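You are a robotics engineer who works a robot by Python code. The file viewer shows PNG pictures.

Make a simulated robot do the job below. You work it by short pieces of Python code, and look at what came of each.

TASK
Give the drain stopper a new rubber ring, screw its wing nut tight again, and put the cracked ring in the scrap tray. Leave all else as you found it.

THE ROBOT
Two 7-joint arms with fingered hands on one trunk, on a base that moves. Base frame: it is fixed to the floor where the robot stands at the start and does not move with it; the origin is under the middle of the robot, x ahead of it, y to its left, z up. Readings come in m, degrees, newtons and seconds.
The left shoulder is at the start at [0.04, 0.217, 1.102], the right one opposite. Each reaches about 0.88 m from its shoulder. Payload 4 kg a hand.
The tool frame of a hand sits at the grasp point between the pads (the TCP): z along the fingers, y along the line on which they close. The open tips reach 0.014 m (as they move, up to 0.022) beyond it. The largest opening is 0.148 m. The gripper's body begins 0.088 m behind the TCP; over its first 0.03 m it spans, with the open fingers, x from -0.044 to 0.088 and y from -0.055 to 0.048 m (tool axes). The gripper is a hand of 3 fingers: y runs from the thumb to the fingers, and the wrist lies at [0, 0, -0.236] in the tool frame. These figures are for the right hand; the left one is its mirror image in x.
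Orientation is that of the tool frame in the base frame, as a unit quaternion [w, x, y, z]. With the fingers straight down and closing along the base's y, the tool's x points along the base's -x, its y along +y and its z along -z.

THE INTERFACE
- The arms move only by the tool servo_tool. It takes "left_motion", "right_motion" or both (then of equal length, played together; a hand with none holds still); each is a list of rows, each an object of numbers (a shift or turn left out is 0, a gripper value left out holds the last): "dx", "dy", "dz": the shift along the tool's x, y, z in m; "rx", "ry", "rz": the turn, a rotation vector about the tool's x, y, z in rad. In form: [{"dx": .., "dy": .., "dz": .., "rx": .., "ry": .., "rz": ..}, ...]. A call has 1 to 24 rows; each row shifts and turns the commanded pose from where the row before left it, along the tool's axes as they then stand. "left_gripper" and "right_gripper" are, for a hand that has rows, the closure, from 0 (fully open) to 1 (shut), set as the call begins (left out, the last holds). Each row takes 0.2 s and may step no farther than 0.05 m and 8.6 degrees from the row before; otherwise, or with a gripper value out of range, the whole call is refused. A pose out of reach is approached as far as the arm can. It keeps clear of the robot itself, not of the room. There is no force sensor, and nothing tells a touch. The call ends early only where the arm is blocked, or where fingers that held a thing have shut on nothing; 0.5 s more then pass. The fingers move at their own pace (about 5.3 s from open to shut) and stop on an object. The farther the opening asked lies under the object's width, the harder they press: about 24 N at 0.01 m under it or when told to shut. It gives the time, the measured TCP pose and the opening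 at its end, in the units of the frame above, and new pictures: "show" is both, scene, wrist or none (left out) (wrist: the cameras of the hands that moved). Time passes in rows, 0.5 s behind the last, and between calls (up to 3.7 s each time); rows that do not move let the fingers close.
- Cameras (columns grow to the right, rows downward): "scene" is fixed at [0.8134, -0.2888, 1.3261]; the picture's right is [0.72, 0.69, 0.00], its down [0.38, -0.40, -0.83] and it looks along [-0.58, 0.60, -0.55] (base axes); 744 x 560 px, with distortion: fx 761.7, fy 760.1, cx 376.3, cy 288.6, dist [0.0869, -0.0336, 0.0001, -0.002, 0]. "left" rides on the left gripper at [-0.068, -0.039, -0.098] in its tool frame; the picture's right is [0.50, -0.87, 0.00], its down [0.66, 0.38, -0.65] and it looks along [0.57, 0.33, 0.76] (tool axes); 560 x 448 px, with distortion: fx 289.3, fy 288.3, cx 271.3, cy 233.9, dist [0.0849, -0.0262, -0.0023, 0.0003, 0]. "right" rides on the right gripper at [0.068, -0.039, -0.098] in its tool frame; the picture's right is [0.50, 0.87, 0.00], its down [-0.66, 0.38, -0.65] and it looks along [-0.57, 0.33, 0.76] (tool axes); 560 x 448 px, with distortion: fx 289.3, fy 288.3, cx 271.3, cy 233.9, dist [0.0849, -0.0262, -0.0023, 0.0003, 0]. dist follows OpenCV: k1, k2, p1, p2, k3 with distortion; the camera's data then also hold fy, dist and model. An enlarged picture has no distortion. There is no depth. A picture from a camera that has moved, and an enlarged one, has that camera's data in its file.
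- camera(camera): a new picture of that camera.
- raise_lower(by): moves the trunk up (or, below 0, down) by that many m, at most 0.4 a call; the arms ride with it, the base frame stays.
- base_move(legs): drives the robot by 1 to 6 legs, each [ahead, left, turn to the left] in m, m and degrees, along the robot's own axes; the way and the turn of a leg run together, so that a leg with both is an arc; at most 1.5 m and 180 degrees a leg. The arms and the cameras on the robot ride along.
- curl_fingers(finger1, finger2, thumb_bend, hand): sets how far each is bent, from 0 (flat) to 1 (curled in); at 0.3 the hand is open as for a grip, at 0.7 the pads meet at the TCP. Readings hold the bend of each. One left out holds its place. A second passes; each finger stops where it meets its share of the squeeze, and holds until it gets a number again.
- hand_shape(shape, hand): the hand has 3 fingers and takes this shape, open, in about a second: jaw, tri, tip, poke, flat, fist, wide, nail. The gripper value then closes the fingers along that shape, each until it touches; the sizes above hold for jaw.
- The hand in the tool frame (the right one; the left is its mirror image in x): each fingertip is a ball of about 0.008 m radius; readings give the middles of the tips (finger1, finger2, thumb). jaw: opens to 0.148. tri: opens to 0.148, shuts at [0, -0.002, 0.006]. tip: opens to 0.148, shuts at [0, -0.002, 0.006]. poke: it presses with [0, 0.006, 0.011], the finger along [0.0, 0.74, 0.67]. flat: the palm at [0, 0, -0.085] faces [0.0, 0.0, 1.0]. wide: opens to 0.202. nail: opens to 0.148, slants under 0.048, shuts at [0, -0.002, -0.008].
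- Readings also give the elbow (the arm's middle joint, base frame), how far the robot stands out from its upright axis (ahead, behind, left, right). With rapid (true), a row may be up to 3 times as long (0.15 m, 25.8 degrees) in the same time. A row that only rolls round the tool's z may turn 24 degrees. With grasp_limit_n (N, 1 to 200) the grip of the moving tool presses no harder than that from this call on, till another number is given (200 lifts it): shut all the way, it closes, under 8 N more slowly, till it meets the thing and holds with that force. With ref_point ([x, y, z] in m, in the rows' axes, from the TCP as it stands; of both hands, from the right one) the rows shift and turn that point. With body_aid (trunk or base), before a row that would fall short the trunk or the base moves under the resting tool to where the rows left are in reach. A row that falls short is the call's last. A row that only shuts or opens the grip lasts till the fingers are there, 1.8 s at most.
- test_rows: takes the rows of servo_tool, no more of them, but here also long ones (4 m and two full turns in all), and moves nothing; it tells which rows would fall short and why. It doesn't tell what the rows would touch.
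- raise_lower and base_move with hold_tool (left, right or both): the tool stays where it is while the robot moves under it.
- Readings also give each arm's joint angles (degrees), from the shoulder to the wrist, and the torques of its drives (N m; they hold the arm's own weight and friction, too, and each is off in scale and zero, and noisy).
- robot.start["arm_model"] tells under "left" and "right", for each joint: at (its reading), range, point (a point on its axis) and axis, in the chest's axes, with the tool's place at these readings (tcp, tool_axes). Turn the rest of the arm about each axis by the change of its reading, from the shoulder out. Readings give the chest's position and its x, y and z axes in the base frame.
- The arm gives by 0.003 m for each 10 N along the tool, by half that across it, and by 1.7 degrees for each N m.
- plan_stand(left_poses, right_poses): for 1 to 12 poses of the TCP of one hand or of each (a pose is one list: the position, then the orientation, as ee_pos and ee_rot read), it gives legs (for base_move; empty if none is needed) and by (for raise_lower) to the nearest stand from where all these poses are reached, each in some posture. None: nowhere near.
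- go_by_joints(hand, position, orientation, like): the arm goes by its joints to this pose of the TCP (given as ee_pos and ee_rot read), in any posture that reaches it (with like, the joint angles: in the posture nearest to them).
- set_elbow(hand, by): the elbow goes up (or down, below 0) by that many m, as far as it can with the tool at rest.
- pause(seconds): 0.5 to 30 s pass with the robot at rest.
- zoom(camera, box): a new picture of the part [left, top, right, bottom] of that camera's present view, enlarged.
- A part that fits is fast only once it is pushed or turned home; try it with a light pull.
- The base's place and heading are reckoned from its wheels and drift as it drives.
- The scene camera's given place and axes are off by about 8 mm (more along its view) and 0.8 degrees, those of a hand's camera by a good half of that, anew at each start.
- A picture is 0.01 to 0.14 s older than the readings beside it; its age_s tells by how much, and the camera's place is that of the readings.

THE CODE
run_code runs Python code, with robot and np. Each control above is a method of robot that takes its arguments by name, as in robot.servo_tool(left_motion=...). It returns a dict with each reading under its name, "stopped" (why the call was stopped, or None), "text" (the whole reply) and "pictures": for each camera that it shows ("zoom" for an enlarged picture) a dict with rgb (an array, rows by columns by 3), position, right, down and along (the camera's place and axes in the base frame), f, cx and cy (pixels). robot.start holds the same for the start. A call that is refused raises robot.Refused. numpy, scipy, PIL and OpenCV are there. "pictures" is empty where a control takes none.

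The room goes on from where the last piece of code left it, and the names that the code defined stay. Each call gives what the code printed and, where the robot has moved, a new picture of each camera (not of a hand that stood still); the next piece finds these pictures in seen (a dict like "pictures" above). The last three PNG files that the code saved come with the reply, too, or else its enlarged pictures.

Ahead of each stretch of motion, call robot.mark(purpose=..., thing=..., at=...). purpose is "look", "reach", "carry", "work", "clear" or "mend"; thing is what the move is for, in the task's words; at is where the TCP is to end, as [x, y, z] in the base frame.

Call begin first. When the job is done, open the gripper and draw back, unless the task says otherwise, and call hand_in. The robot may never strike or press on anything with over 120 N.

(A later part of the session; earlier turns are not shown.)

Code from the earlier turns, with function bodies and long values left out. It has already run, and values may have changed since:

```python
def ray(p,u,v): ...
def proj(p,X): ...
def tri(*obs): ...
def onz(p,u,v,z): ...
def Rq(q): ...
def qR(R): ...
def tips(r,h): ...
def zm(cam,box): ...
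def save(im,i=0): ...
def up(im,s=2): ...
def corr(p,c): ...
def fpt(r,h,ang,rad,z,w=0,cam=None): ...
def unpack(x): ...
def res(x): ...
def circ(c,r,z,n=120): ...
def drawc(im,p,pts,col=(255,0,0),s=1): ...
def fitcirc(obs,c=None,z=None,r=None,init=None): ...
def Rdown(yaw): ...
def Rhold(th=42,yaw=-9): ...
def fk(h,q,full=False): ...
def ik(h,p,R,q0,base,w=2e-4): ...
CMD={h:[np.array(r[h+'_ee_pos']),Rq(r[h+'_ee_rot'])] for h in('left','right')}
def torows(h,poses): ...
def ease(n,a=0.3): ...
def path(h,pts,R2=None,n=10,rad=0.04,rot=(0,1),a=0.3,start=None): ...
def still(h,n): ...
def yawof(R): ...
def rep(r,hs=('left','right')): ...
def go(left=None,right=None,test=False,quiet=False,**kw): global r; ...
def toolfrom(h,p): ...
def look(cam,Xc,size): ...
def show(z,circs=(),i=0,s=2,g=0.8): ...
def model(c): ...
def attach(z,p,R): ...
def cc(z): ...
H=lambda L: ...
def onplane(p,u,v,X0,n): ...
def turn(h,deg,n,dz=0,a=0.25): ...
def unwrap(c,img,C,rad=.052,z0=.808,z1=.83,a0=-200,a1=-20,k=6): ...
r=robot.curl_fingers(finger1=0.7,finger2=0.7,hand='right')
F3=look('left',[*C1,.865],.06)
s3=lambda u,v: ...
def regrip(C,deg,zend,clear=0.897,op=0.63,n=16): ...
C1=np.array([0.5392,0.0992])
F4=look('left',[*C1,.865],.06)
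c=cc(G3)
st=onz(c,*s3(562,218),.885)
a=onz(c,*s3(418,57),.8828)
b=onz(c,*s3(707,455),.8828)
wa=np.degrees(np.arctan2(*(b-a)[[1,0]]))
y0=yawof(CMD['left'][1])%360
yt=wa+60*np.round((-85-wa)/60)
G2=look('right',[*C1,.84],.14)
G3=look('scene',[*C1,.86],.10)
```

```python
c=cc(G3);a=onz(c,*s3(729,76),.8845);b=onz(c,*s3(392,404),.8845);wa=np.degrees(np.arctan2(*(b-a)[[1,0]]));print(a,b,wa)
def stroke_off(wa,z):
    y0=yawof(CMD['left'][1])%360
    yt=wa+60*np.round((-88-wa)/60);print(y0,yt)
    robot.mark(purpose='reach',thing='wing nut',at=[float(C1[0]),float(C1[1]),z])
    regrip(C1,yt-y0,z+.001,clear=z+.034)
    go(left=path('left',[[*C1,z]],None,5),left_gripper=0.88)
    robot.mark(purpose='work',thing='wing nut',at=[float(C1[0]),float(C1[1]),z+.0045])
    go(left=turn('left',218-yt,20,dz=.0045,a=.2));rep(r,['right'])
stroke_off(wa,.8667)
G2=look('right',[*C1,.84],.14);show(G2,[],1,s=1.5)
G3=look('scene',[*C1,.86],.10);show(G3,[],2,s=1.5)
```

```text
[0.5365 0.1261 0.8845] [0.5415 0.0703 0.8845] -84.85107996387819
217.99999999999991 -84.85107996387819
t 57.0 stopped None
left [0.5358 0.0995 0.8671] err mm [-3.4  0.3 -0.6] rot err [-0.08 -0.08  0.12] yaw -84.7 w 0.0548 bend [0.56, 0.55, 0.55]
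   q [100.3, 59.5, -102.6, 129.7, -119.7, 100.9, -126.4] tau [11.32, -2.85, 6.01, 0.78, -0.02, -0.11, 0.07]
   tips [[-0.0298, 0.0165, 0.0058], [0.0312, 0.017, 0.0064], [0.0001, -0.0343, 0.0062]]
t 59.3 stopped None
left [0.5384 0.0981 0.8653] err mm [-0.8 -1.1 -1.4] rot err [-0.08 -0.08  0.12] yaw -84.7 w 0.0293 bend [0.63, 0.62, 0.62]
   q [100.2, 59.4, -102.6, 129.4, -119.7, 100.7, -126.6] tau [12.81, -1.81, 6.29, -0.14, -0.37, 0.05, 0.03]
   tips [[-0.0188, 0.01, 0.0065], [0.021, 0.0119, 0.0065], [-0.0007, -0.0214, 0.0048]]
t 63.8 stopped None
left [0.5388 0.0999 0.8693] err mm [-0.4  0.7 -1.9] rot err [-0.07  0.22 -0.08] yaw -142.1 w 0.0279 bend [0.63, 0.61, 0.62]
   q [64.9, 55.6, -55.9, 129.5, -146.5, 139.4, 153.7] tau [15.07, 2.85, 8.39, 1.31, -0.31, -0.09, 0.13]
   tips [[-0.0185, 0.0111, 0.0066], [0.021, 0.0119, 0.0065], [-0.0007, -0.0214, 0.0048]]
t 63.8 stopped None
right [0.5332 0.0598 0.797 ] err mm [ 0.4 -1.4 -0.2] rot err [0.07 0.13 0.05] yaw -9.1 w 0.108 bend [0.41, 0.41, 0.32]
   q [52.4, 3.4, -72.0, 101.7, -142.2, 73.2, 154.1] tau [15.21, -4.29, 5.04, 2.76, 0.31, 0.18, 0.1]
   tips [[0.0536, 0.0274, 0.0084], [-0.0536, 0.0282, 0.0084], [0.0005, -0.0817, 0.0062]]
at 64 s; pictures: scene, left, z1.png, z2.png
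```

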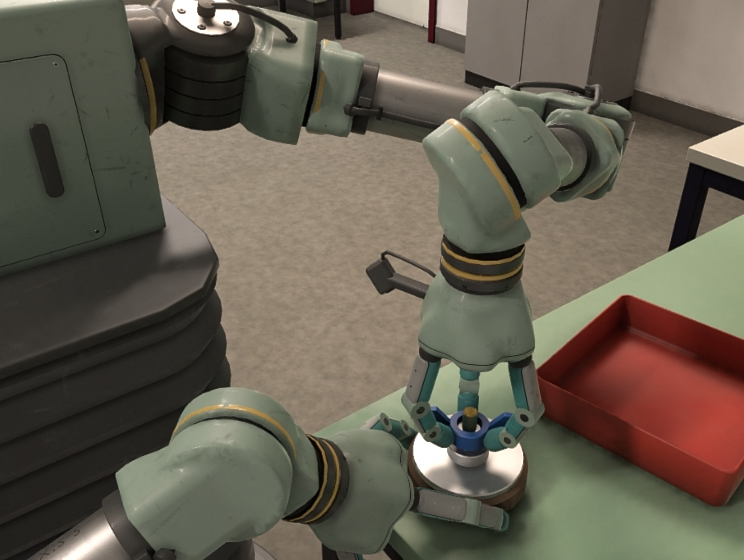

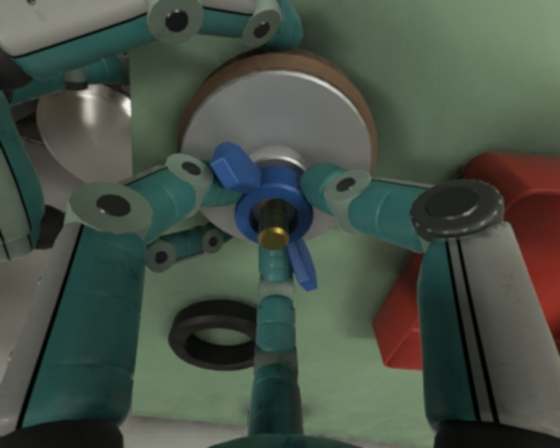

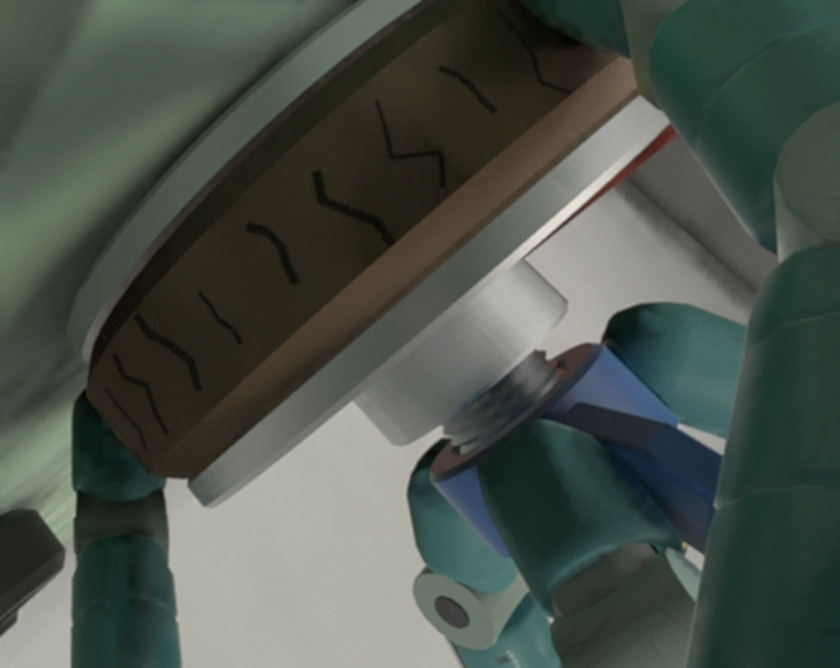

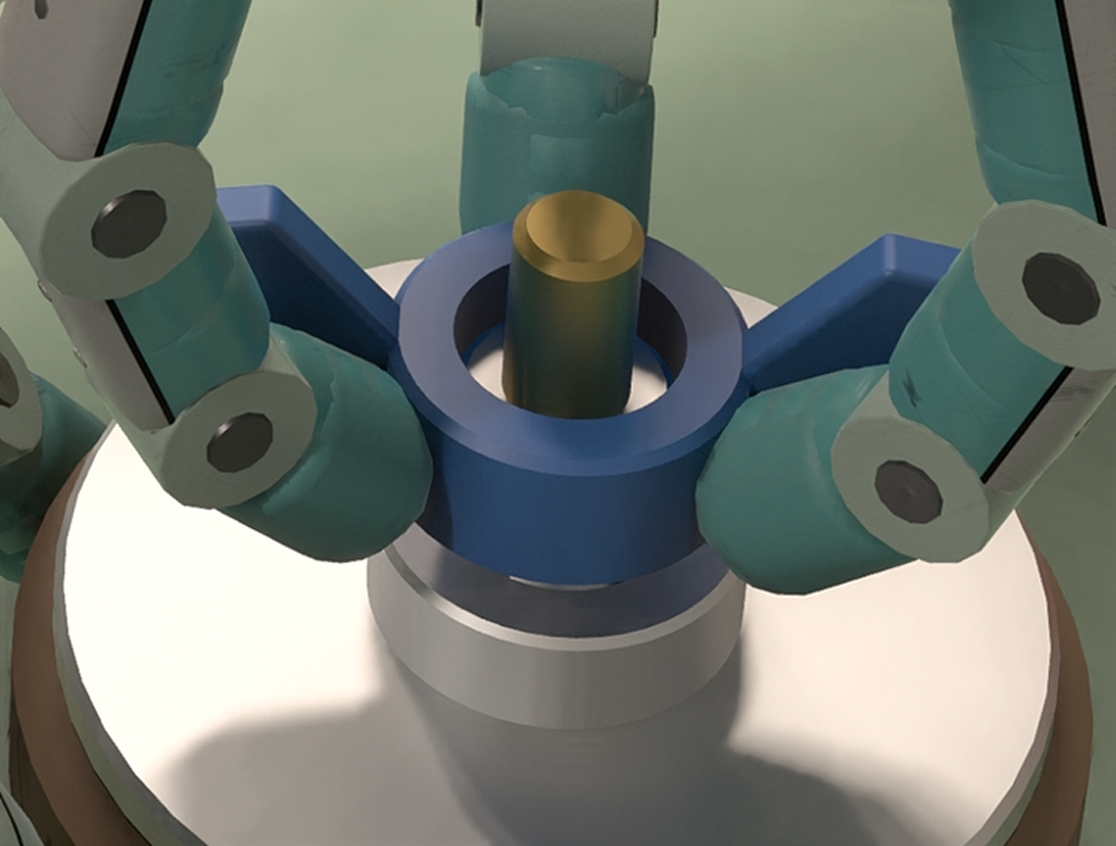

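```python
def u2(a): return np.array([np.cos(np.radians(a)),np.sin(np.radians(a)),0])
RHO=0.056;RS=0.032
def spinpose(C,a,ztip,R,fa,rs=RS): return (np.r_[C,ztip+.006]+rs*u2(a)-RHO*u2(fa),R)
R=CMD['left'][1];fa=yawof(R)+30
robot.mark(purpose='work',thing='wing nut',at=[float(v) for v in spinpose(C1,fa,.880,R,fa)[0]])
p0=spinpose(C1,fa,.877,R,fa)[0]
go(left=still('left',4)+path('left',[p0],None,8),left_gripper=0.351)
print(tips(r,'left'))
G3=look('scene',[*C1,.87],.16);show(G3,model(C1)[:1]+model(C1)[2:3],2,s=1.5)
```

```text
t 67.9 stopped None
left [0.5462 0.1206 0.8838] err mm [-2.  -0.9  0.8] rot err [-0.15  0.07 -0.08] yaw -142.1 w 0.096 bend [0.44, 0.44, 0.44]
   q [66.7, 58.9, -55.3, 127.5, -144.3, 139.1, 149.4] tau [12.22, 3.47, 5.5, 0.8, 0.11, 0.07, -0.02]
   tips [[-0.0492, 0.0274, 0.0065], [0.0476, 0.0281, 0.0067], [-0.0005, -0.0562, 0.0055]]
[[0.5242 0.0687 0.8775]
 [0.601  0.1277 0.877 ]
 [0.5113 0.1646 0.8782]]
at 68 s; pictures: scene, left, z2.png
```

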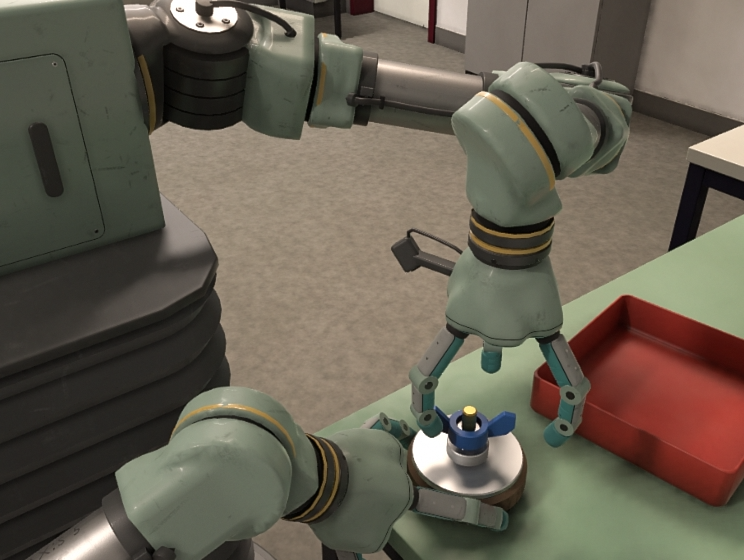

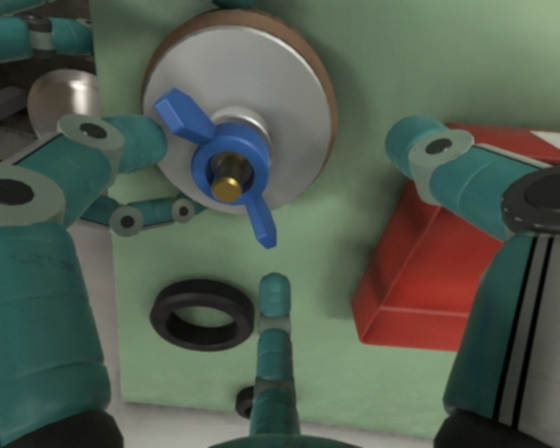

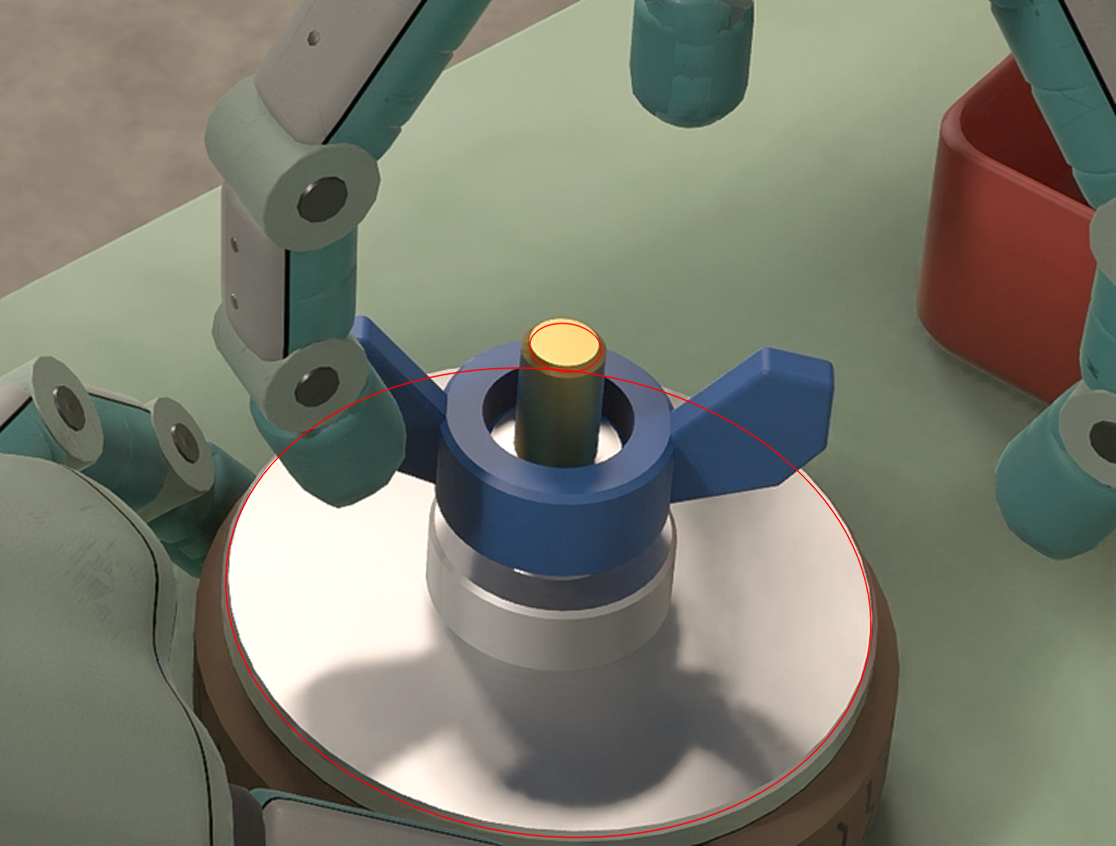

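```python
CS=C1+[0.0006,0.0002]
SP=dict(a=fa,z=.877)
def spin(deg,dz,n=24,rs=RS):
    ps=[spinpose(CS,SP['a']+deg*s,SP['z']+dz*s,CMD['left'][1],fa,rs) for s in ease(n,.15)]
    SP['a']+=deg;SP['z']+=dz;go(left=ps)
spin(480,.002);rep(r,['right']);print(tips(r,'left'))
G2=look('right',[*C1,.85],.14);show(G2,[],1,s=1.5)
G3=look('scene',[*C1,.86],.10);show(G3,[],2,s=1.5)
```

```text
t 73.2 stopped None
left [0.5915 0.1564 0.8862] err mm [-1.   0.6  1.2] rot err [-0.15  0.07 -0.08] yaw -142.1 w 0.0953 bend [0.45, 0.44, 0.44]
   q [69.4, 61.5, -58.2, 116.6, -143.3, 134.9, 139.7] tau [12.6, 2.68, 6.06, 1.29, -0.04, 0.09, 0.06]
   tips [[-0.0457, 0.0267, 0.0057], [0.0476, 0.0281, 0.0067], [-0.0005, -0.0562, 0.0055]]
t 73.2 stopped None
right [0.5326 0.0607 0.7987] err mm [-0.2 -0.5  1.5] rot err [ 0.06 -0.02  0.11] yaw -8.9 w 0.1077 bend [0.41, 0.41, 0.32]
   q [52.4, 3.4, -72.1, 101.6, -142.2, 73.2, 154.0] tau [14.93, -3.51, 5.91, 3.16, 0.17, -0.02, 0.18]
   tips [[0.0548, 0.0276, 0.0081], [-0.0536, 0.0282, 0.0084], [0.0005, -0.0817, 0.0062]]
[[0.5719 0.1072 0.8806]
 [0.6463 0.1635 0.8794]
 [0.5566 0.2004 0.8806]]
at 73 s; pictures: scene, left, z1.png, z2.png
```

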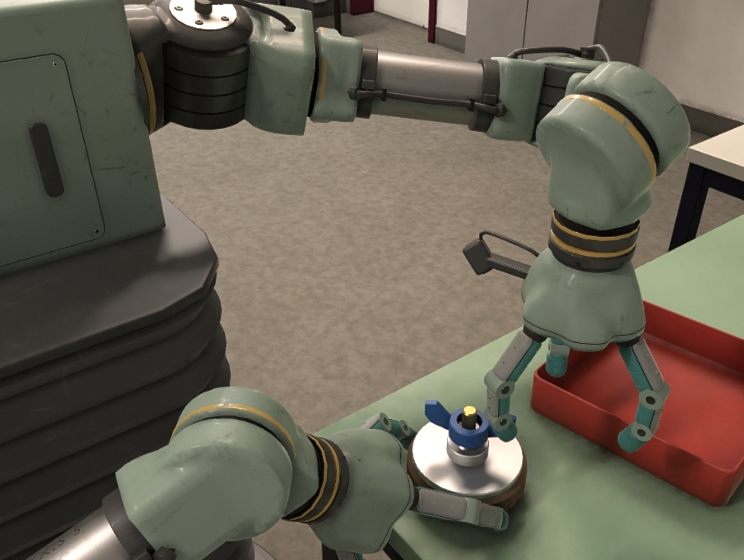

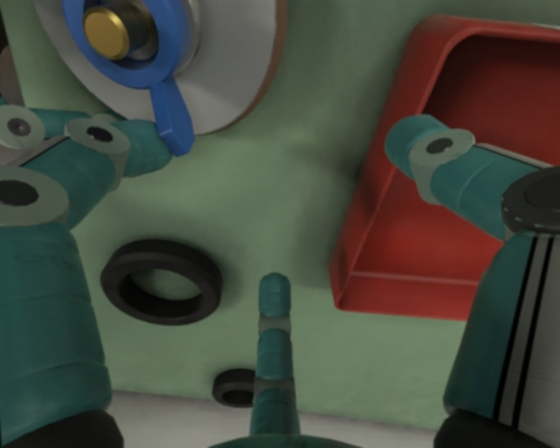

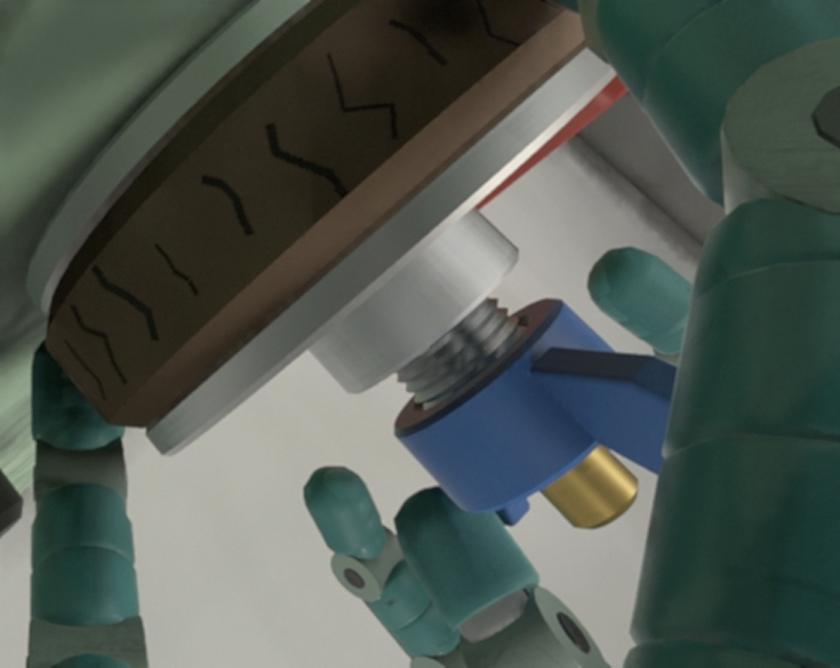

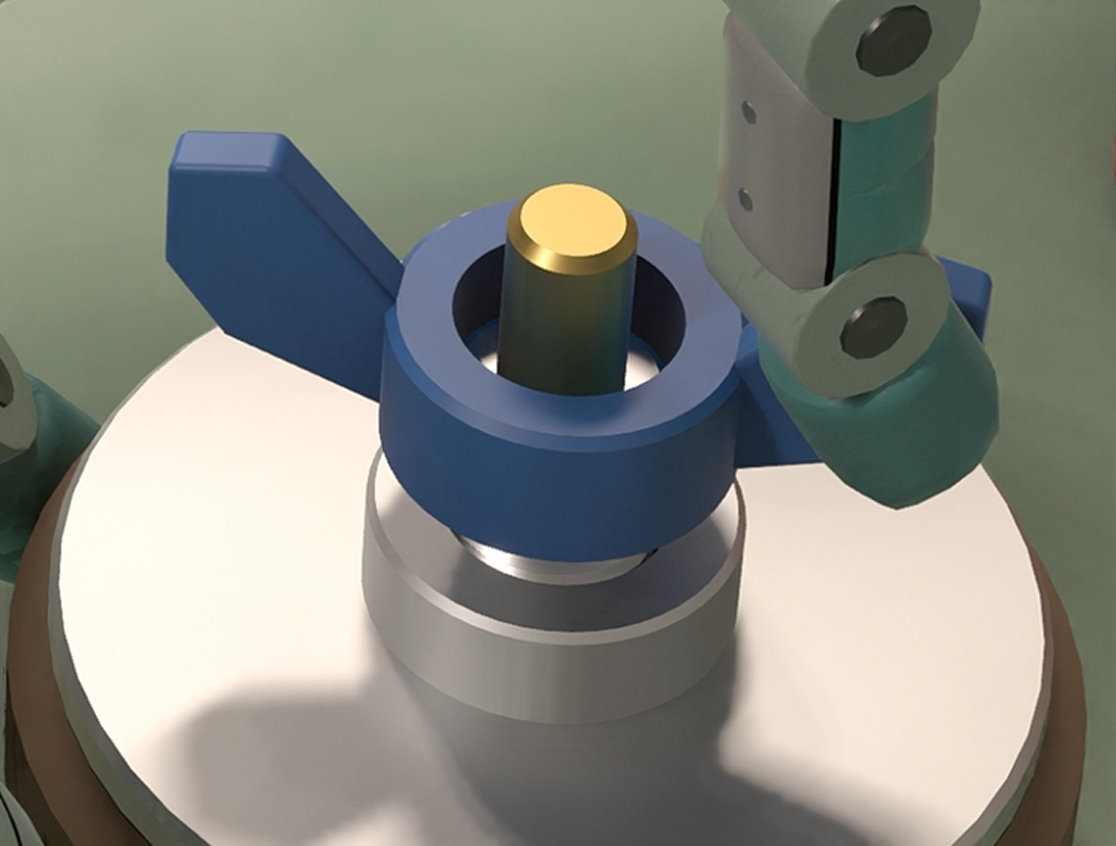

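```python
spin(540,.0025,rs=.0305);print(tips(r,'left'))
G2=look('right',[*C1,.85],.14);show(G2,[],1,s=1.5)
G3=look('scene',[*C1,.86],.10);show(G3,[],2,s=1.5)
```

```text
t 78.5 stopped None
left [0.5306 0.146  0.8866] err mm [ 0.  -1.1 -0.9] rot err [-0.04  0.11 -0.08] yaw -142.1 w 0.0957 bend [0.44, 0.44, 0.44]
   q [66.1, 64.6, -54.7, 130.4, -140.1, 135.7, 150.0] tau [11.06, 3.07, 5.59, 1.18, 0.03, 0.05, 0.08]
   tips [[-0.0482, 0.0276, 0.0061], [0.0476, 0.0281, 0.0067], [-0.0005, -0.0562, 0.0055]]
[[0.5095 0.0946 0.8806]
 [0.5854 0.1531 0.8798]
 [0.4957 0.19   0.8811]]
at 78 s; pictures: scene, left, z1.png, z2.png
```

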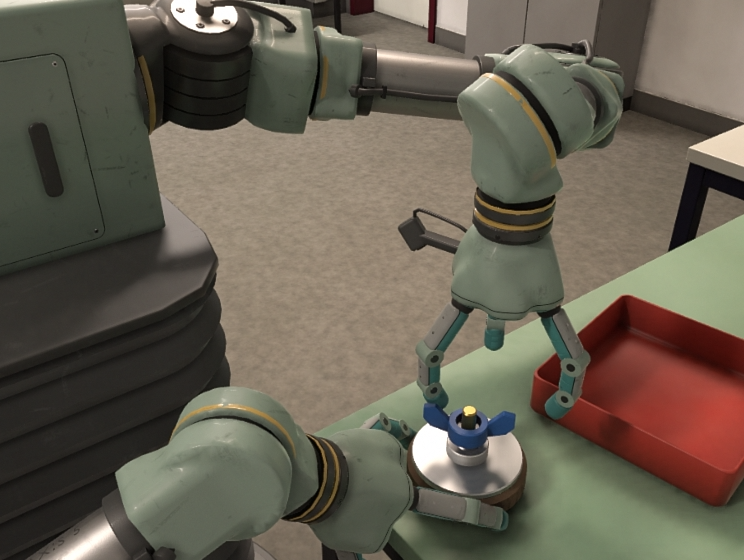

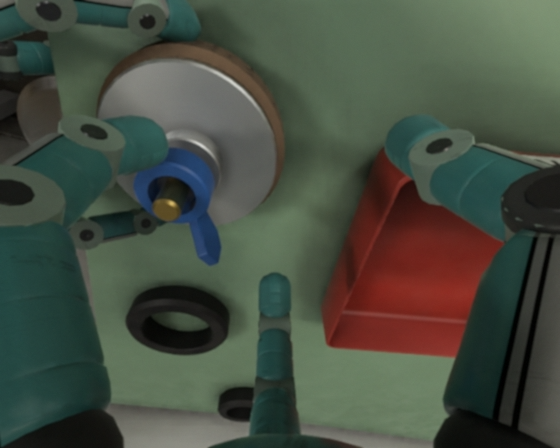

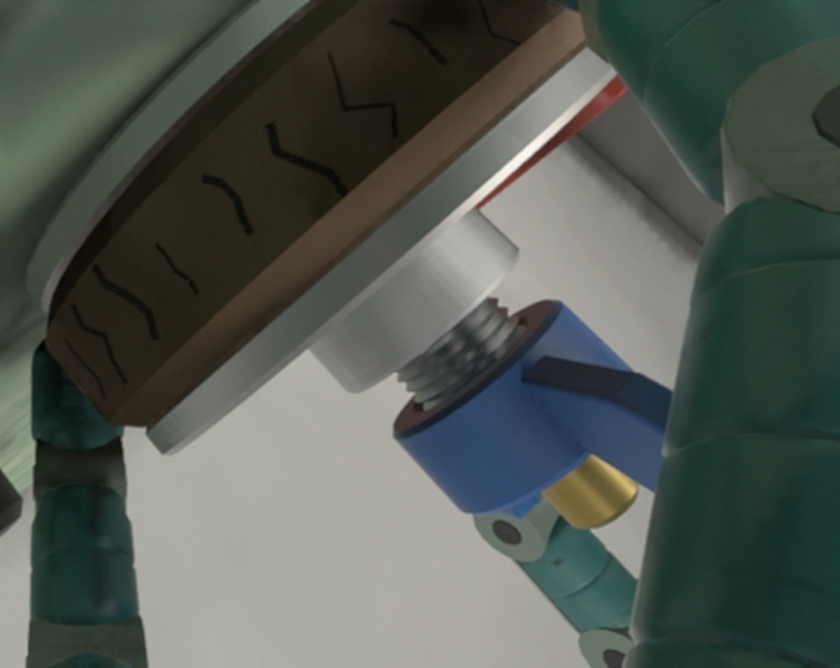

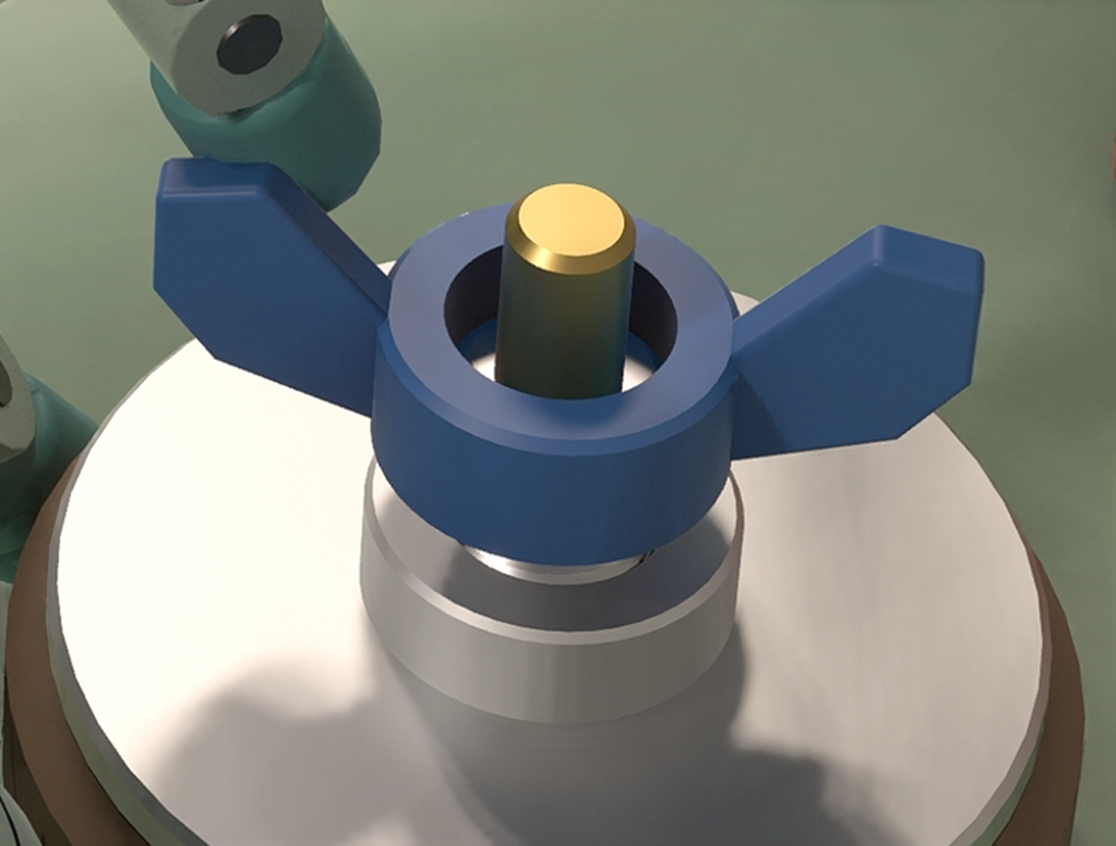

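```python
c=cc(G3);a=onz(c,*s3(268,180),.8883);b=onz(c,*s3(877,244),.8883);wa=np.degrees(np.arctan2(*(b-a)[[1,0]]));print(a,b,(a+b)/2,wa,onz(c,*s3(571,219),.885))
yg=wa+120;Rg=Rdown(yg)
robot.mark(purpose='reach',thing='wing nut',at=[float(CS[0]),float(CS[1]),0.873])
a0=SP['a']%360
ps=[]
for s in ease(8):
    y=218+(yg-218)*s
    ps.append(spinpose(CS,a0+(yg+30-a0)*s,SP['z']-.008*s,Rdown(y),y+30,.0305+.003*s))
print([round(np.degrees(abs(w['rz'])),1) for w in torows('left',ps)])
ps=[]
for s in ease(9,.25):
    y=218+(yg-218)*s
    ps.append(spinpose(CS,a0+(yg+30-a0)*s,SP['z']-.008*s,Rdown(y),y+30,.0305+.003*s))
go(left=ps,quiet=True)
go(left=path('left',[[*CS,.8735]],None,11)+[(np.r_[CS,.8735],Rg)]*4,left_gripper=0.88)
G2=look('right',[*C1,.85],.14);show(G2,[],1,s=1.5)
```

```text
[0.517  0.0818 0.8883] [0.5626 0.1134 0.8883] [0.5398 0.0976 0.8883] 34.80837268921392 [0.5383 0.0998 0.885 ]
[np.float64(3.6), np.float64(7.8), np.float64(10.1), np.float64(10.1), np.float64(10.1), np.float64(10.1), np.float64(7.8), np.float64(3.6)]
t 84.8 stopped None
left [0.5419 0.0986 0.8782] err mm [ 2.1 -0.8  4.7] rot err [-0.04 -0.7   0.37] yaw 155.2 w 0.0315 bend [0.59, 0.68, 0.64]
   q [75.6, 58.1, -68.6, 129.2, -136.2, 127.3, 99.3] tau [8.06, 0.14, 3.17, 2.7, 1.84, 0.8, 0.03]
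   tips [[-0.0268, 0.0138, 0.0036], [0.0153, 0.0015, 0.0022], [-0.0002, -0.0168, 0.0043]]
at 85 s; pictures: scene, left, z1.png
```

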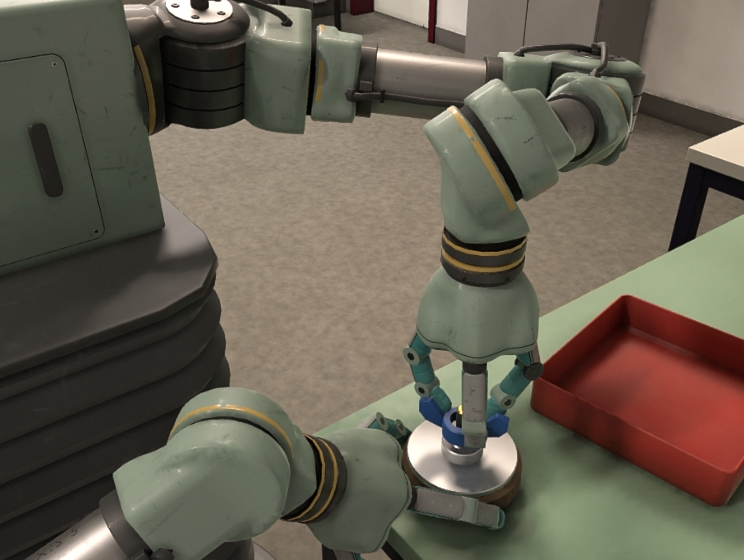

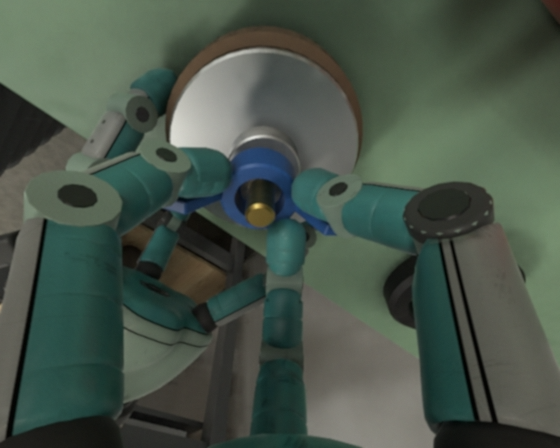

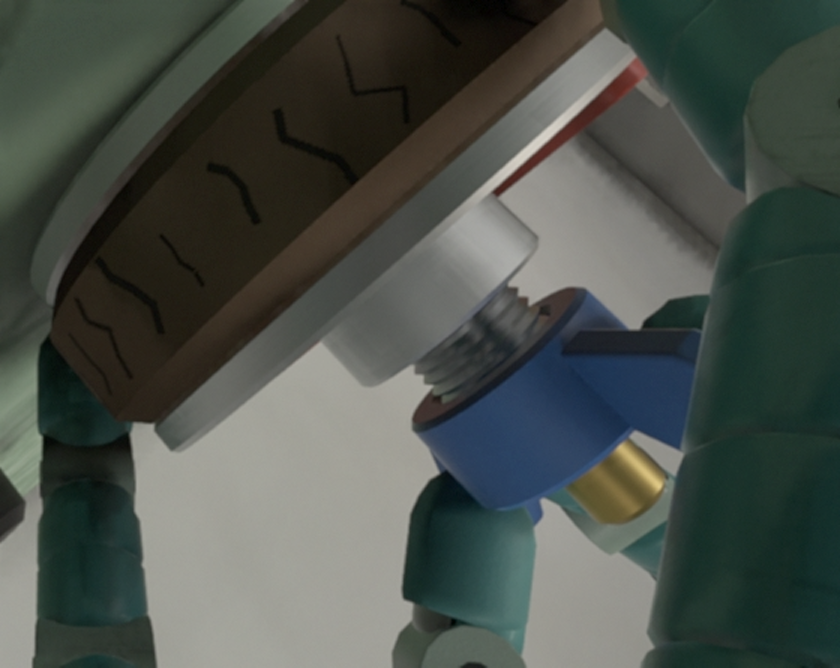

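```python
robot.mark(purpose='mend',thing='wing nut',at=[float(CS[0]),float(CS[1]),0.872])
go(left=still('left',3)+path('left',[[CS[0]-.001,CS[1],.872]],None,3),left_gripper=0.64);rep(r,['right'])
G2=look('right',[*C1,.85],.14);show(G2,[],1,s=1.5)
G3=look('scene',[*C1,.86],.12);show(G3,model(C1)[:1]+model(C1)[2:3],2,s=1.5)
W1=look('left',[*C1,.86],.13);show(W1,model(CMD['left'][0])[:3],0)
```

```text
t 87.3 stopped None
left [0.5367 0.098  0.8719] err mm [-2.1 -1.4 -0.1] rot err [0.27 0.17 0.23] yaw 155.0 w 0.0552 bend [0.56, 0.56, 0.55]
   q [74.9, 58.2, -68.7, 129.5, -136.2, 127.1, 99.7] tau [11.9, 1.63, 5.73, 0.71, -0.01, -0.04, 0.02]
   tips [[-0.0297, 0.0174, 0.0056], [0.0298, 0.0172, 0.0048], [0.0, -0.0351, 0.0048]]
t 87.3 stopped None
right [0.5304 0.0604 0.7981] err mm [-2.4 -0.8  0.9] rot err [0.06 0.04 0.26] yaw -8.8 w 0.1071 bend [0.41, 0.42, 0.32]
   q [52.4, 3.4, -72.1, 101.6, -142.0, 73.2, 153.8] tau [15.61, -3.75, 6.2, 2.07, -0.29, -0.15, 0.26]
   tips [[0.0561, 0.0273, 0.0069], [-0.0524, 0.0266, 0.0087], [0.0005, -0.0817, 0.0062]]
at 87 s; pictures: scene, left, z1.png, z2.png, z0.png
```

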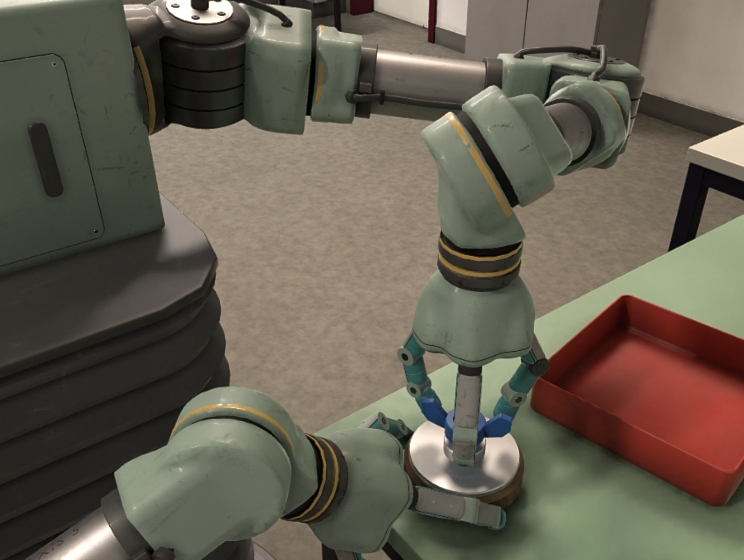

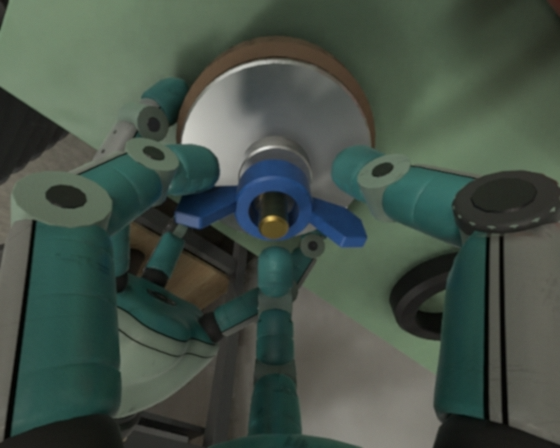

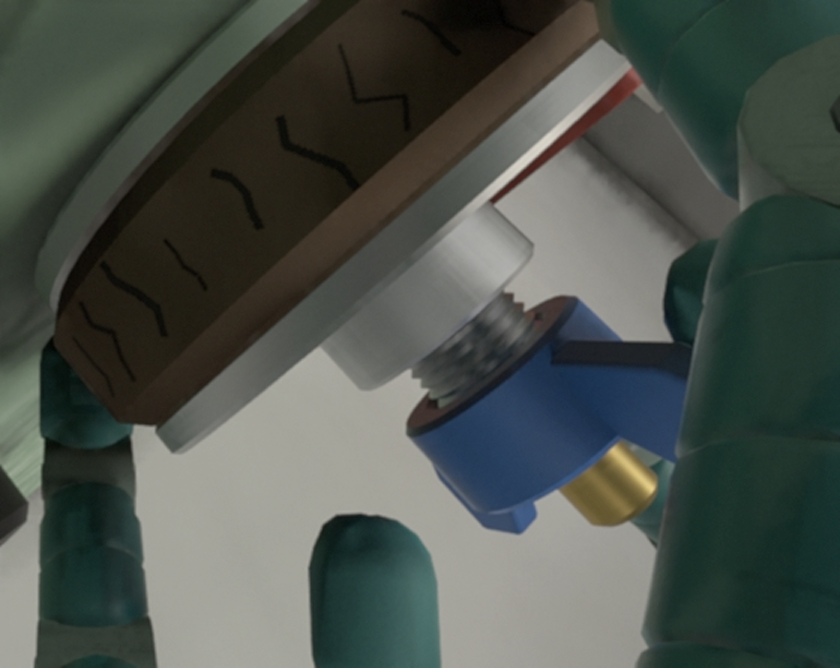

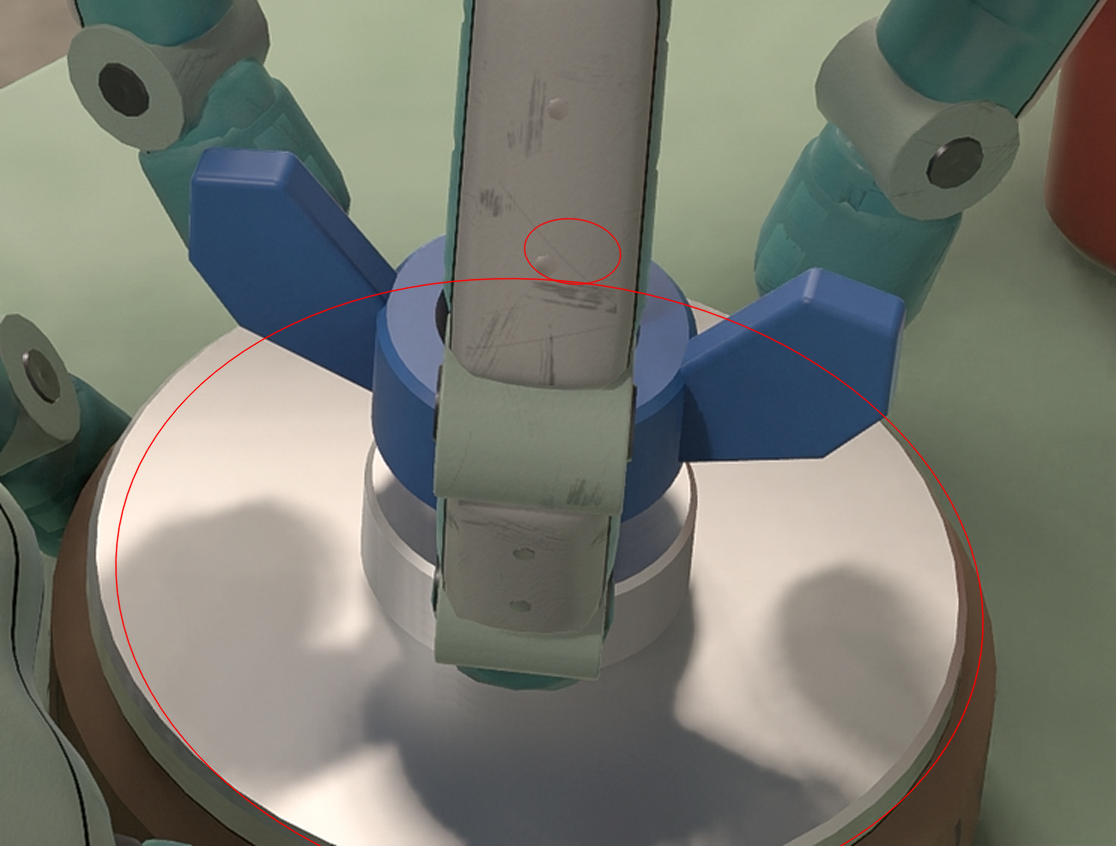

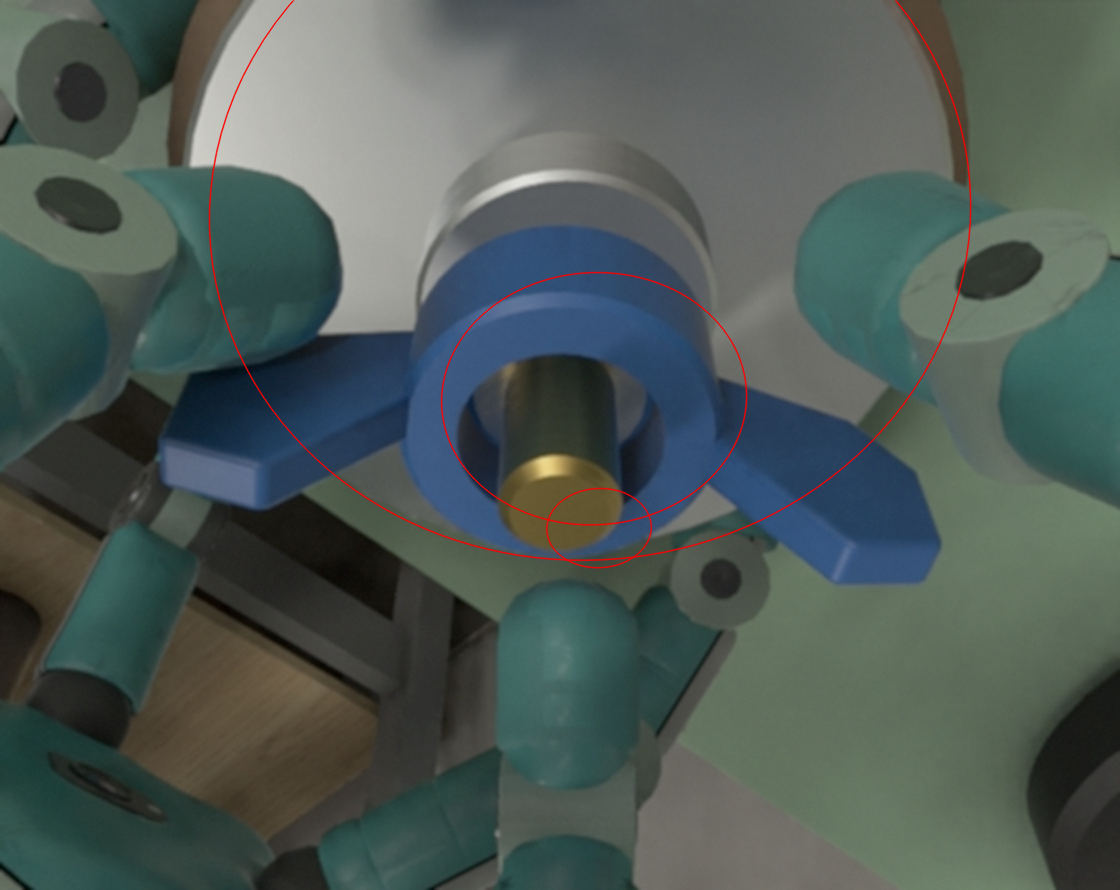

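```python
c=cc(G3);a=onz(c,*s3(288,168),.8883);b=onz(c,*s3(813,284),.8883);wa=np.degrees(np.arctan2(*(b-a)[[1,0]]));print((a+b)/2,wa)
Cc=np.array([.5383,.0991])   # command that centres the left hand on the stud
go(left=path('left',[[*Cc,.8712]],Rdown(wa+120),2)+[(np.r_[Cc,.8712],Rdown(wa+120))]*4,left_gripper=0.88,grasp_limit_n=10)
robot.mark(purpose='carry',thing='wing nut',at=[0.465,0.165,0.815])
go(left=path('left',[[*Cc,.880]],None,3))
G2=look('right',[*C1,.85],.14);show(G2,[],1,s=1.5)
```

```text
[0.537  0.0975 0.8883] 25.209696604382067
t 88.6 stopped None
left [0.5362 0.0983 0.8714] err mm [-2.1 -0.8  0.2] rot err [-0.04  0.25 -0.01] yaw 145.2 w 0.0302 bend [0.62, 0.63, 0.62]
   q [76.0, 58.5, -70.4, 129.6, -135.0, 125.4, 91.0] tau [12.16, 1.05, 5.88, 1.21, 0.15, 0.03, 0.06]
   tips [[-0.0201, 0.0106, 0.0062], [0.019, 0.0114, 0.0047], [-0.0003, -0.0221, 0.0054]]
t 89.7 stopped None
left [0.5374 0.0988 0.8816] err mm [-0.9 -0.3  1.6] rot err [-0.01  0.36 -0.01] yaw 145.2 w 0.0306 bend [0.62, 0.63, 0.62]
   q [77.3, 58.3, -70.1, 129.6, -134.2, 126.5, 90.6] tau [12.56, 1.14, 5.96, 0.55, 0.05, -0.02, -0.01]
   tips [[-0.0201, 0.0106, 0.0062], [0.019, 0.0114, 0.0047], [-0.0003, -0.0221, 0.0054]]
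at 90 s; pictures: scene, left, z1.png
```

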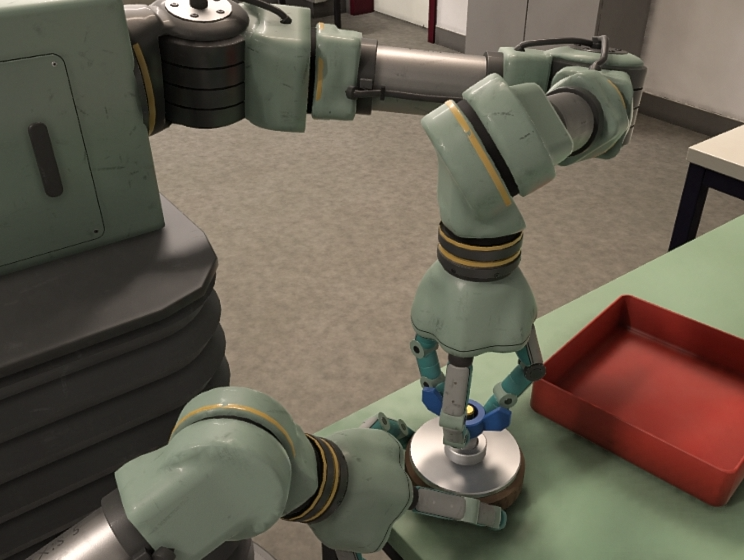

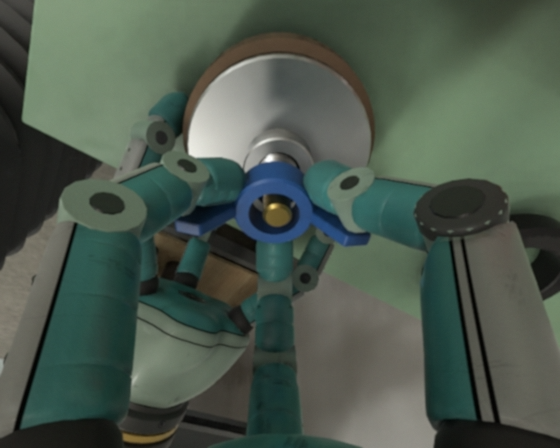

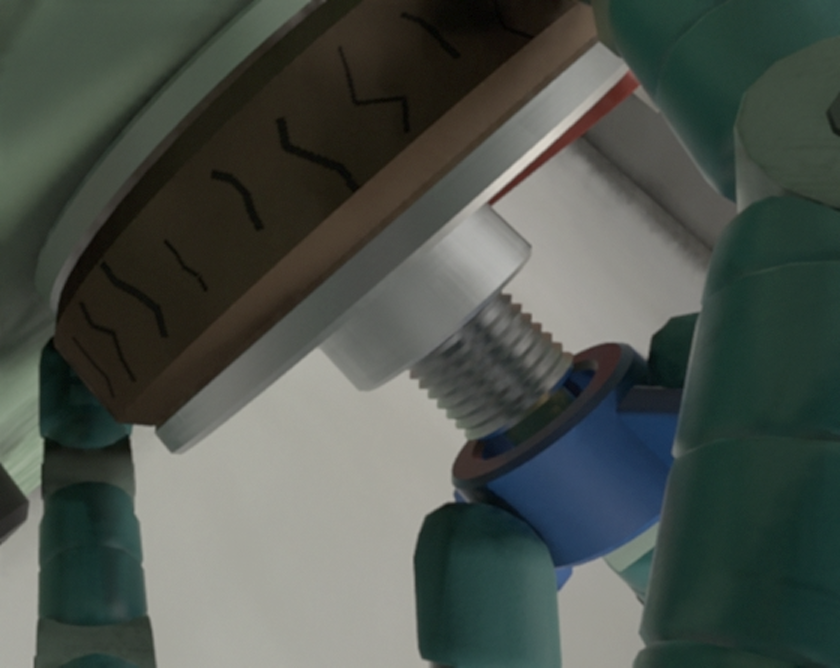

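```python
N=np.array([.467,.200])
pl=path('left',[[*Cc,.922],[*N,.922],[*N,.818]],None,16,rad=.02)
for p,_ in pl: print(p)
go(left=pl,test=True)
print(ik('left',[*N,.87],CMD['left'][1],np.array(r['left_joint angles']),(.117,-.099,-10)))
```

```text
[0.5383 0.0991 0.8852]
[0.5383 0.0991 0.8945]
[0.538  0.0996 0.9081]
[0.5316 0.1086 0.9209]
[0.5199 0.1251 0.922 ]
[0.5082 0.1417 0.922 ]
[0.4965 0.1583 0.922 ]
[0.4848 0.1749 0.922 ]
[0.4731 0.1913 0.9205]
[0.4671 0.1999 0.9046]
[0.467  0.2    0.8843]
[0.467 0.2   0.864]
[0.467  0.2    0.8462]
[0.467  0.2    0.8325]
[0.467  0.2    0.8232]
[0.467 0.2   0.818]
every row is in reach
left fingertips at the last pose, as now bent (base frame): [[0.443, 0.202, 0.812], [0.475, 0.18, 0.813], [0.478, 0.218, 0.812]]
(array([  72.224 ,   81.8647,  -70.3274,  140.1638, -127.5059,  114.2491,
         85.3587]), np.float64(2.0426287249894546e-05), array([0.3349, 0.4456, 1.0895]))
at 90 s; pictures: scene
```

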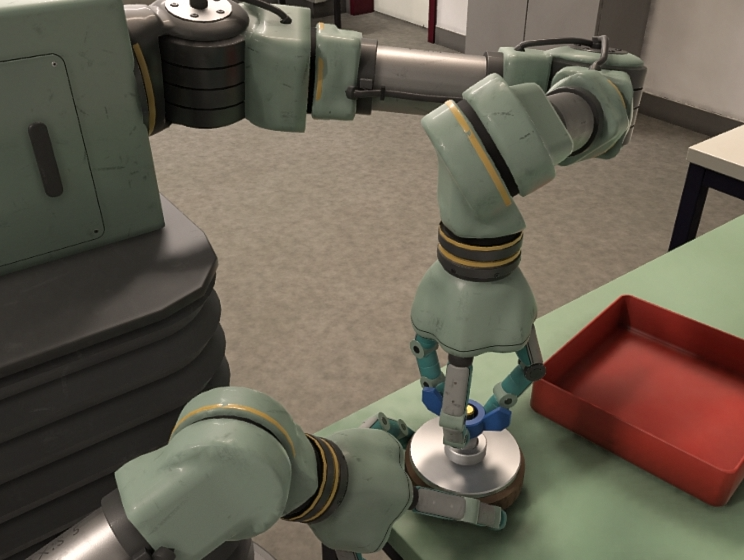

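```python
robot.mark(purpose='carry',thing='wing nut',at=[float(N[0]),float(N[1]),0.815])
pl=path('left',[[*Cc,.926],[*N,.915],[*N,.815]],None,18,rad=.02,a=.35)
go(left=pl)
G3=look('scene',[*N,.82],.13);show(G3,[(N-[.001,0],.017,.8),(N-[.001,0],.0162,.8167)],0,s=1.5)
G2=look('scene',[*C1,.85],.12);show(G2,[],1,s=1.5)
```

```text
t 93.7 stopped None
left [0.4627 0.1995 0.8152] err mm [-4.3 -0.5  0.2] rot err [0.18 0.18 0.13] yaw 145.3 w 0.0306 bend [0.62, 0.63, 0.62]
   q [62.5, 81.8, -72.2, 140.6, -133.0, 105.4, 90.4] tau [6.04, 4.4, 5.05, 1.41, -0.08, -0.08, 0.06]
   tips [[-0.0201, 0.0106, 0.0062], [0.019, 0.0114, 0.0047], [-0.0003, -0.0221, 0.0054]]
at 94 s; pictures: scene, left, z0.png, z1.png
```

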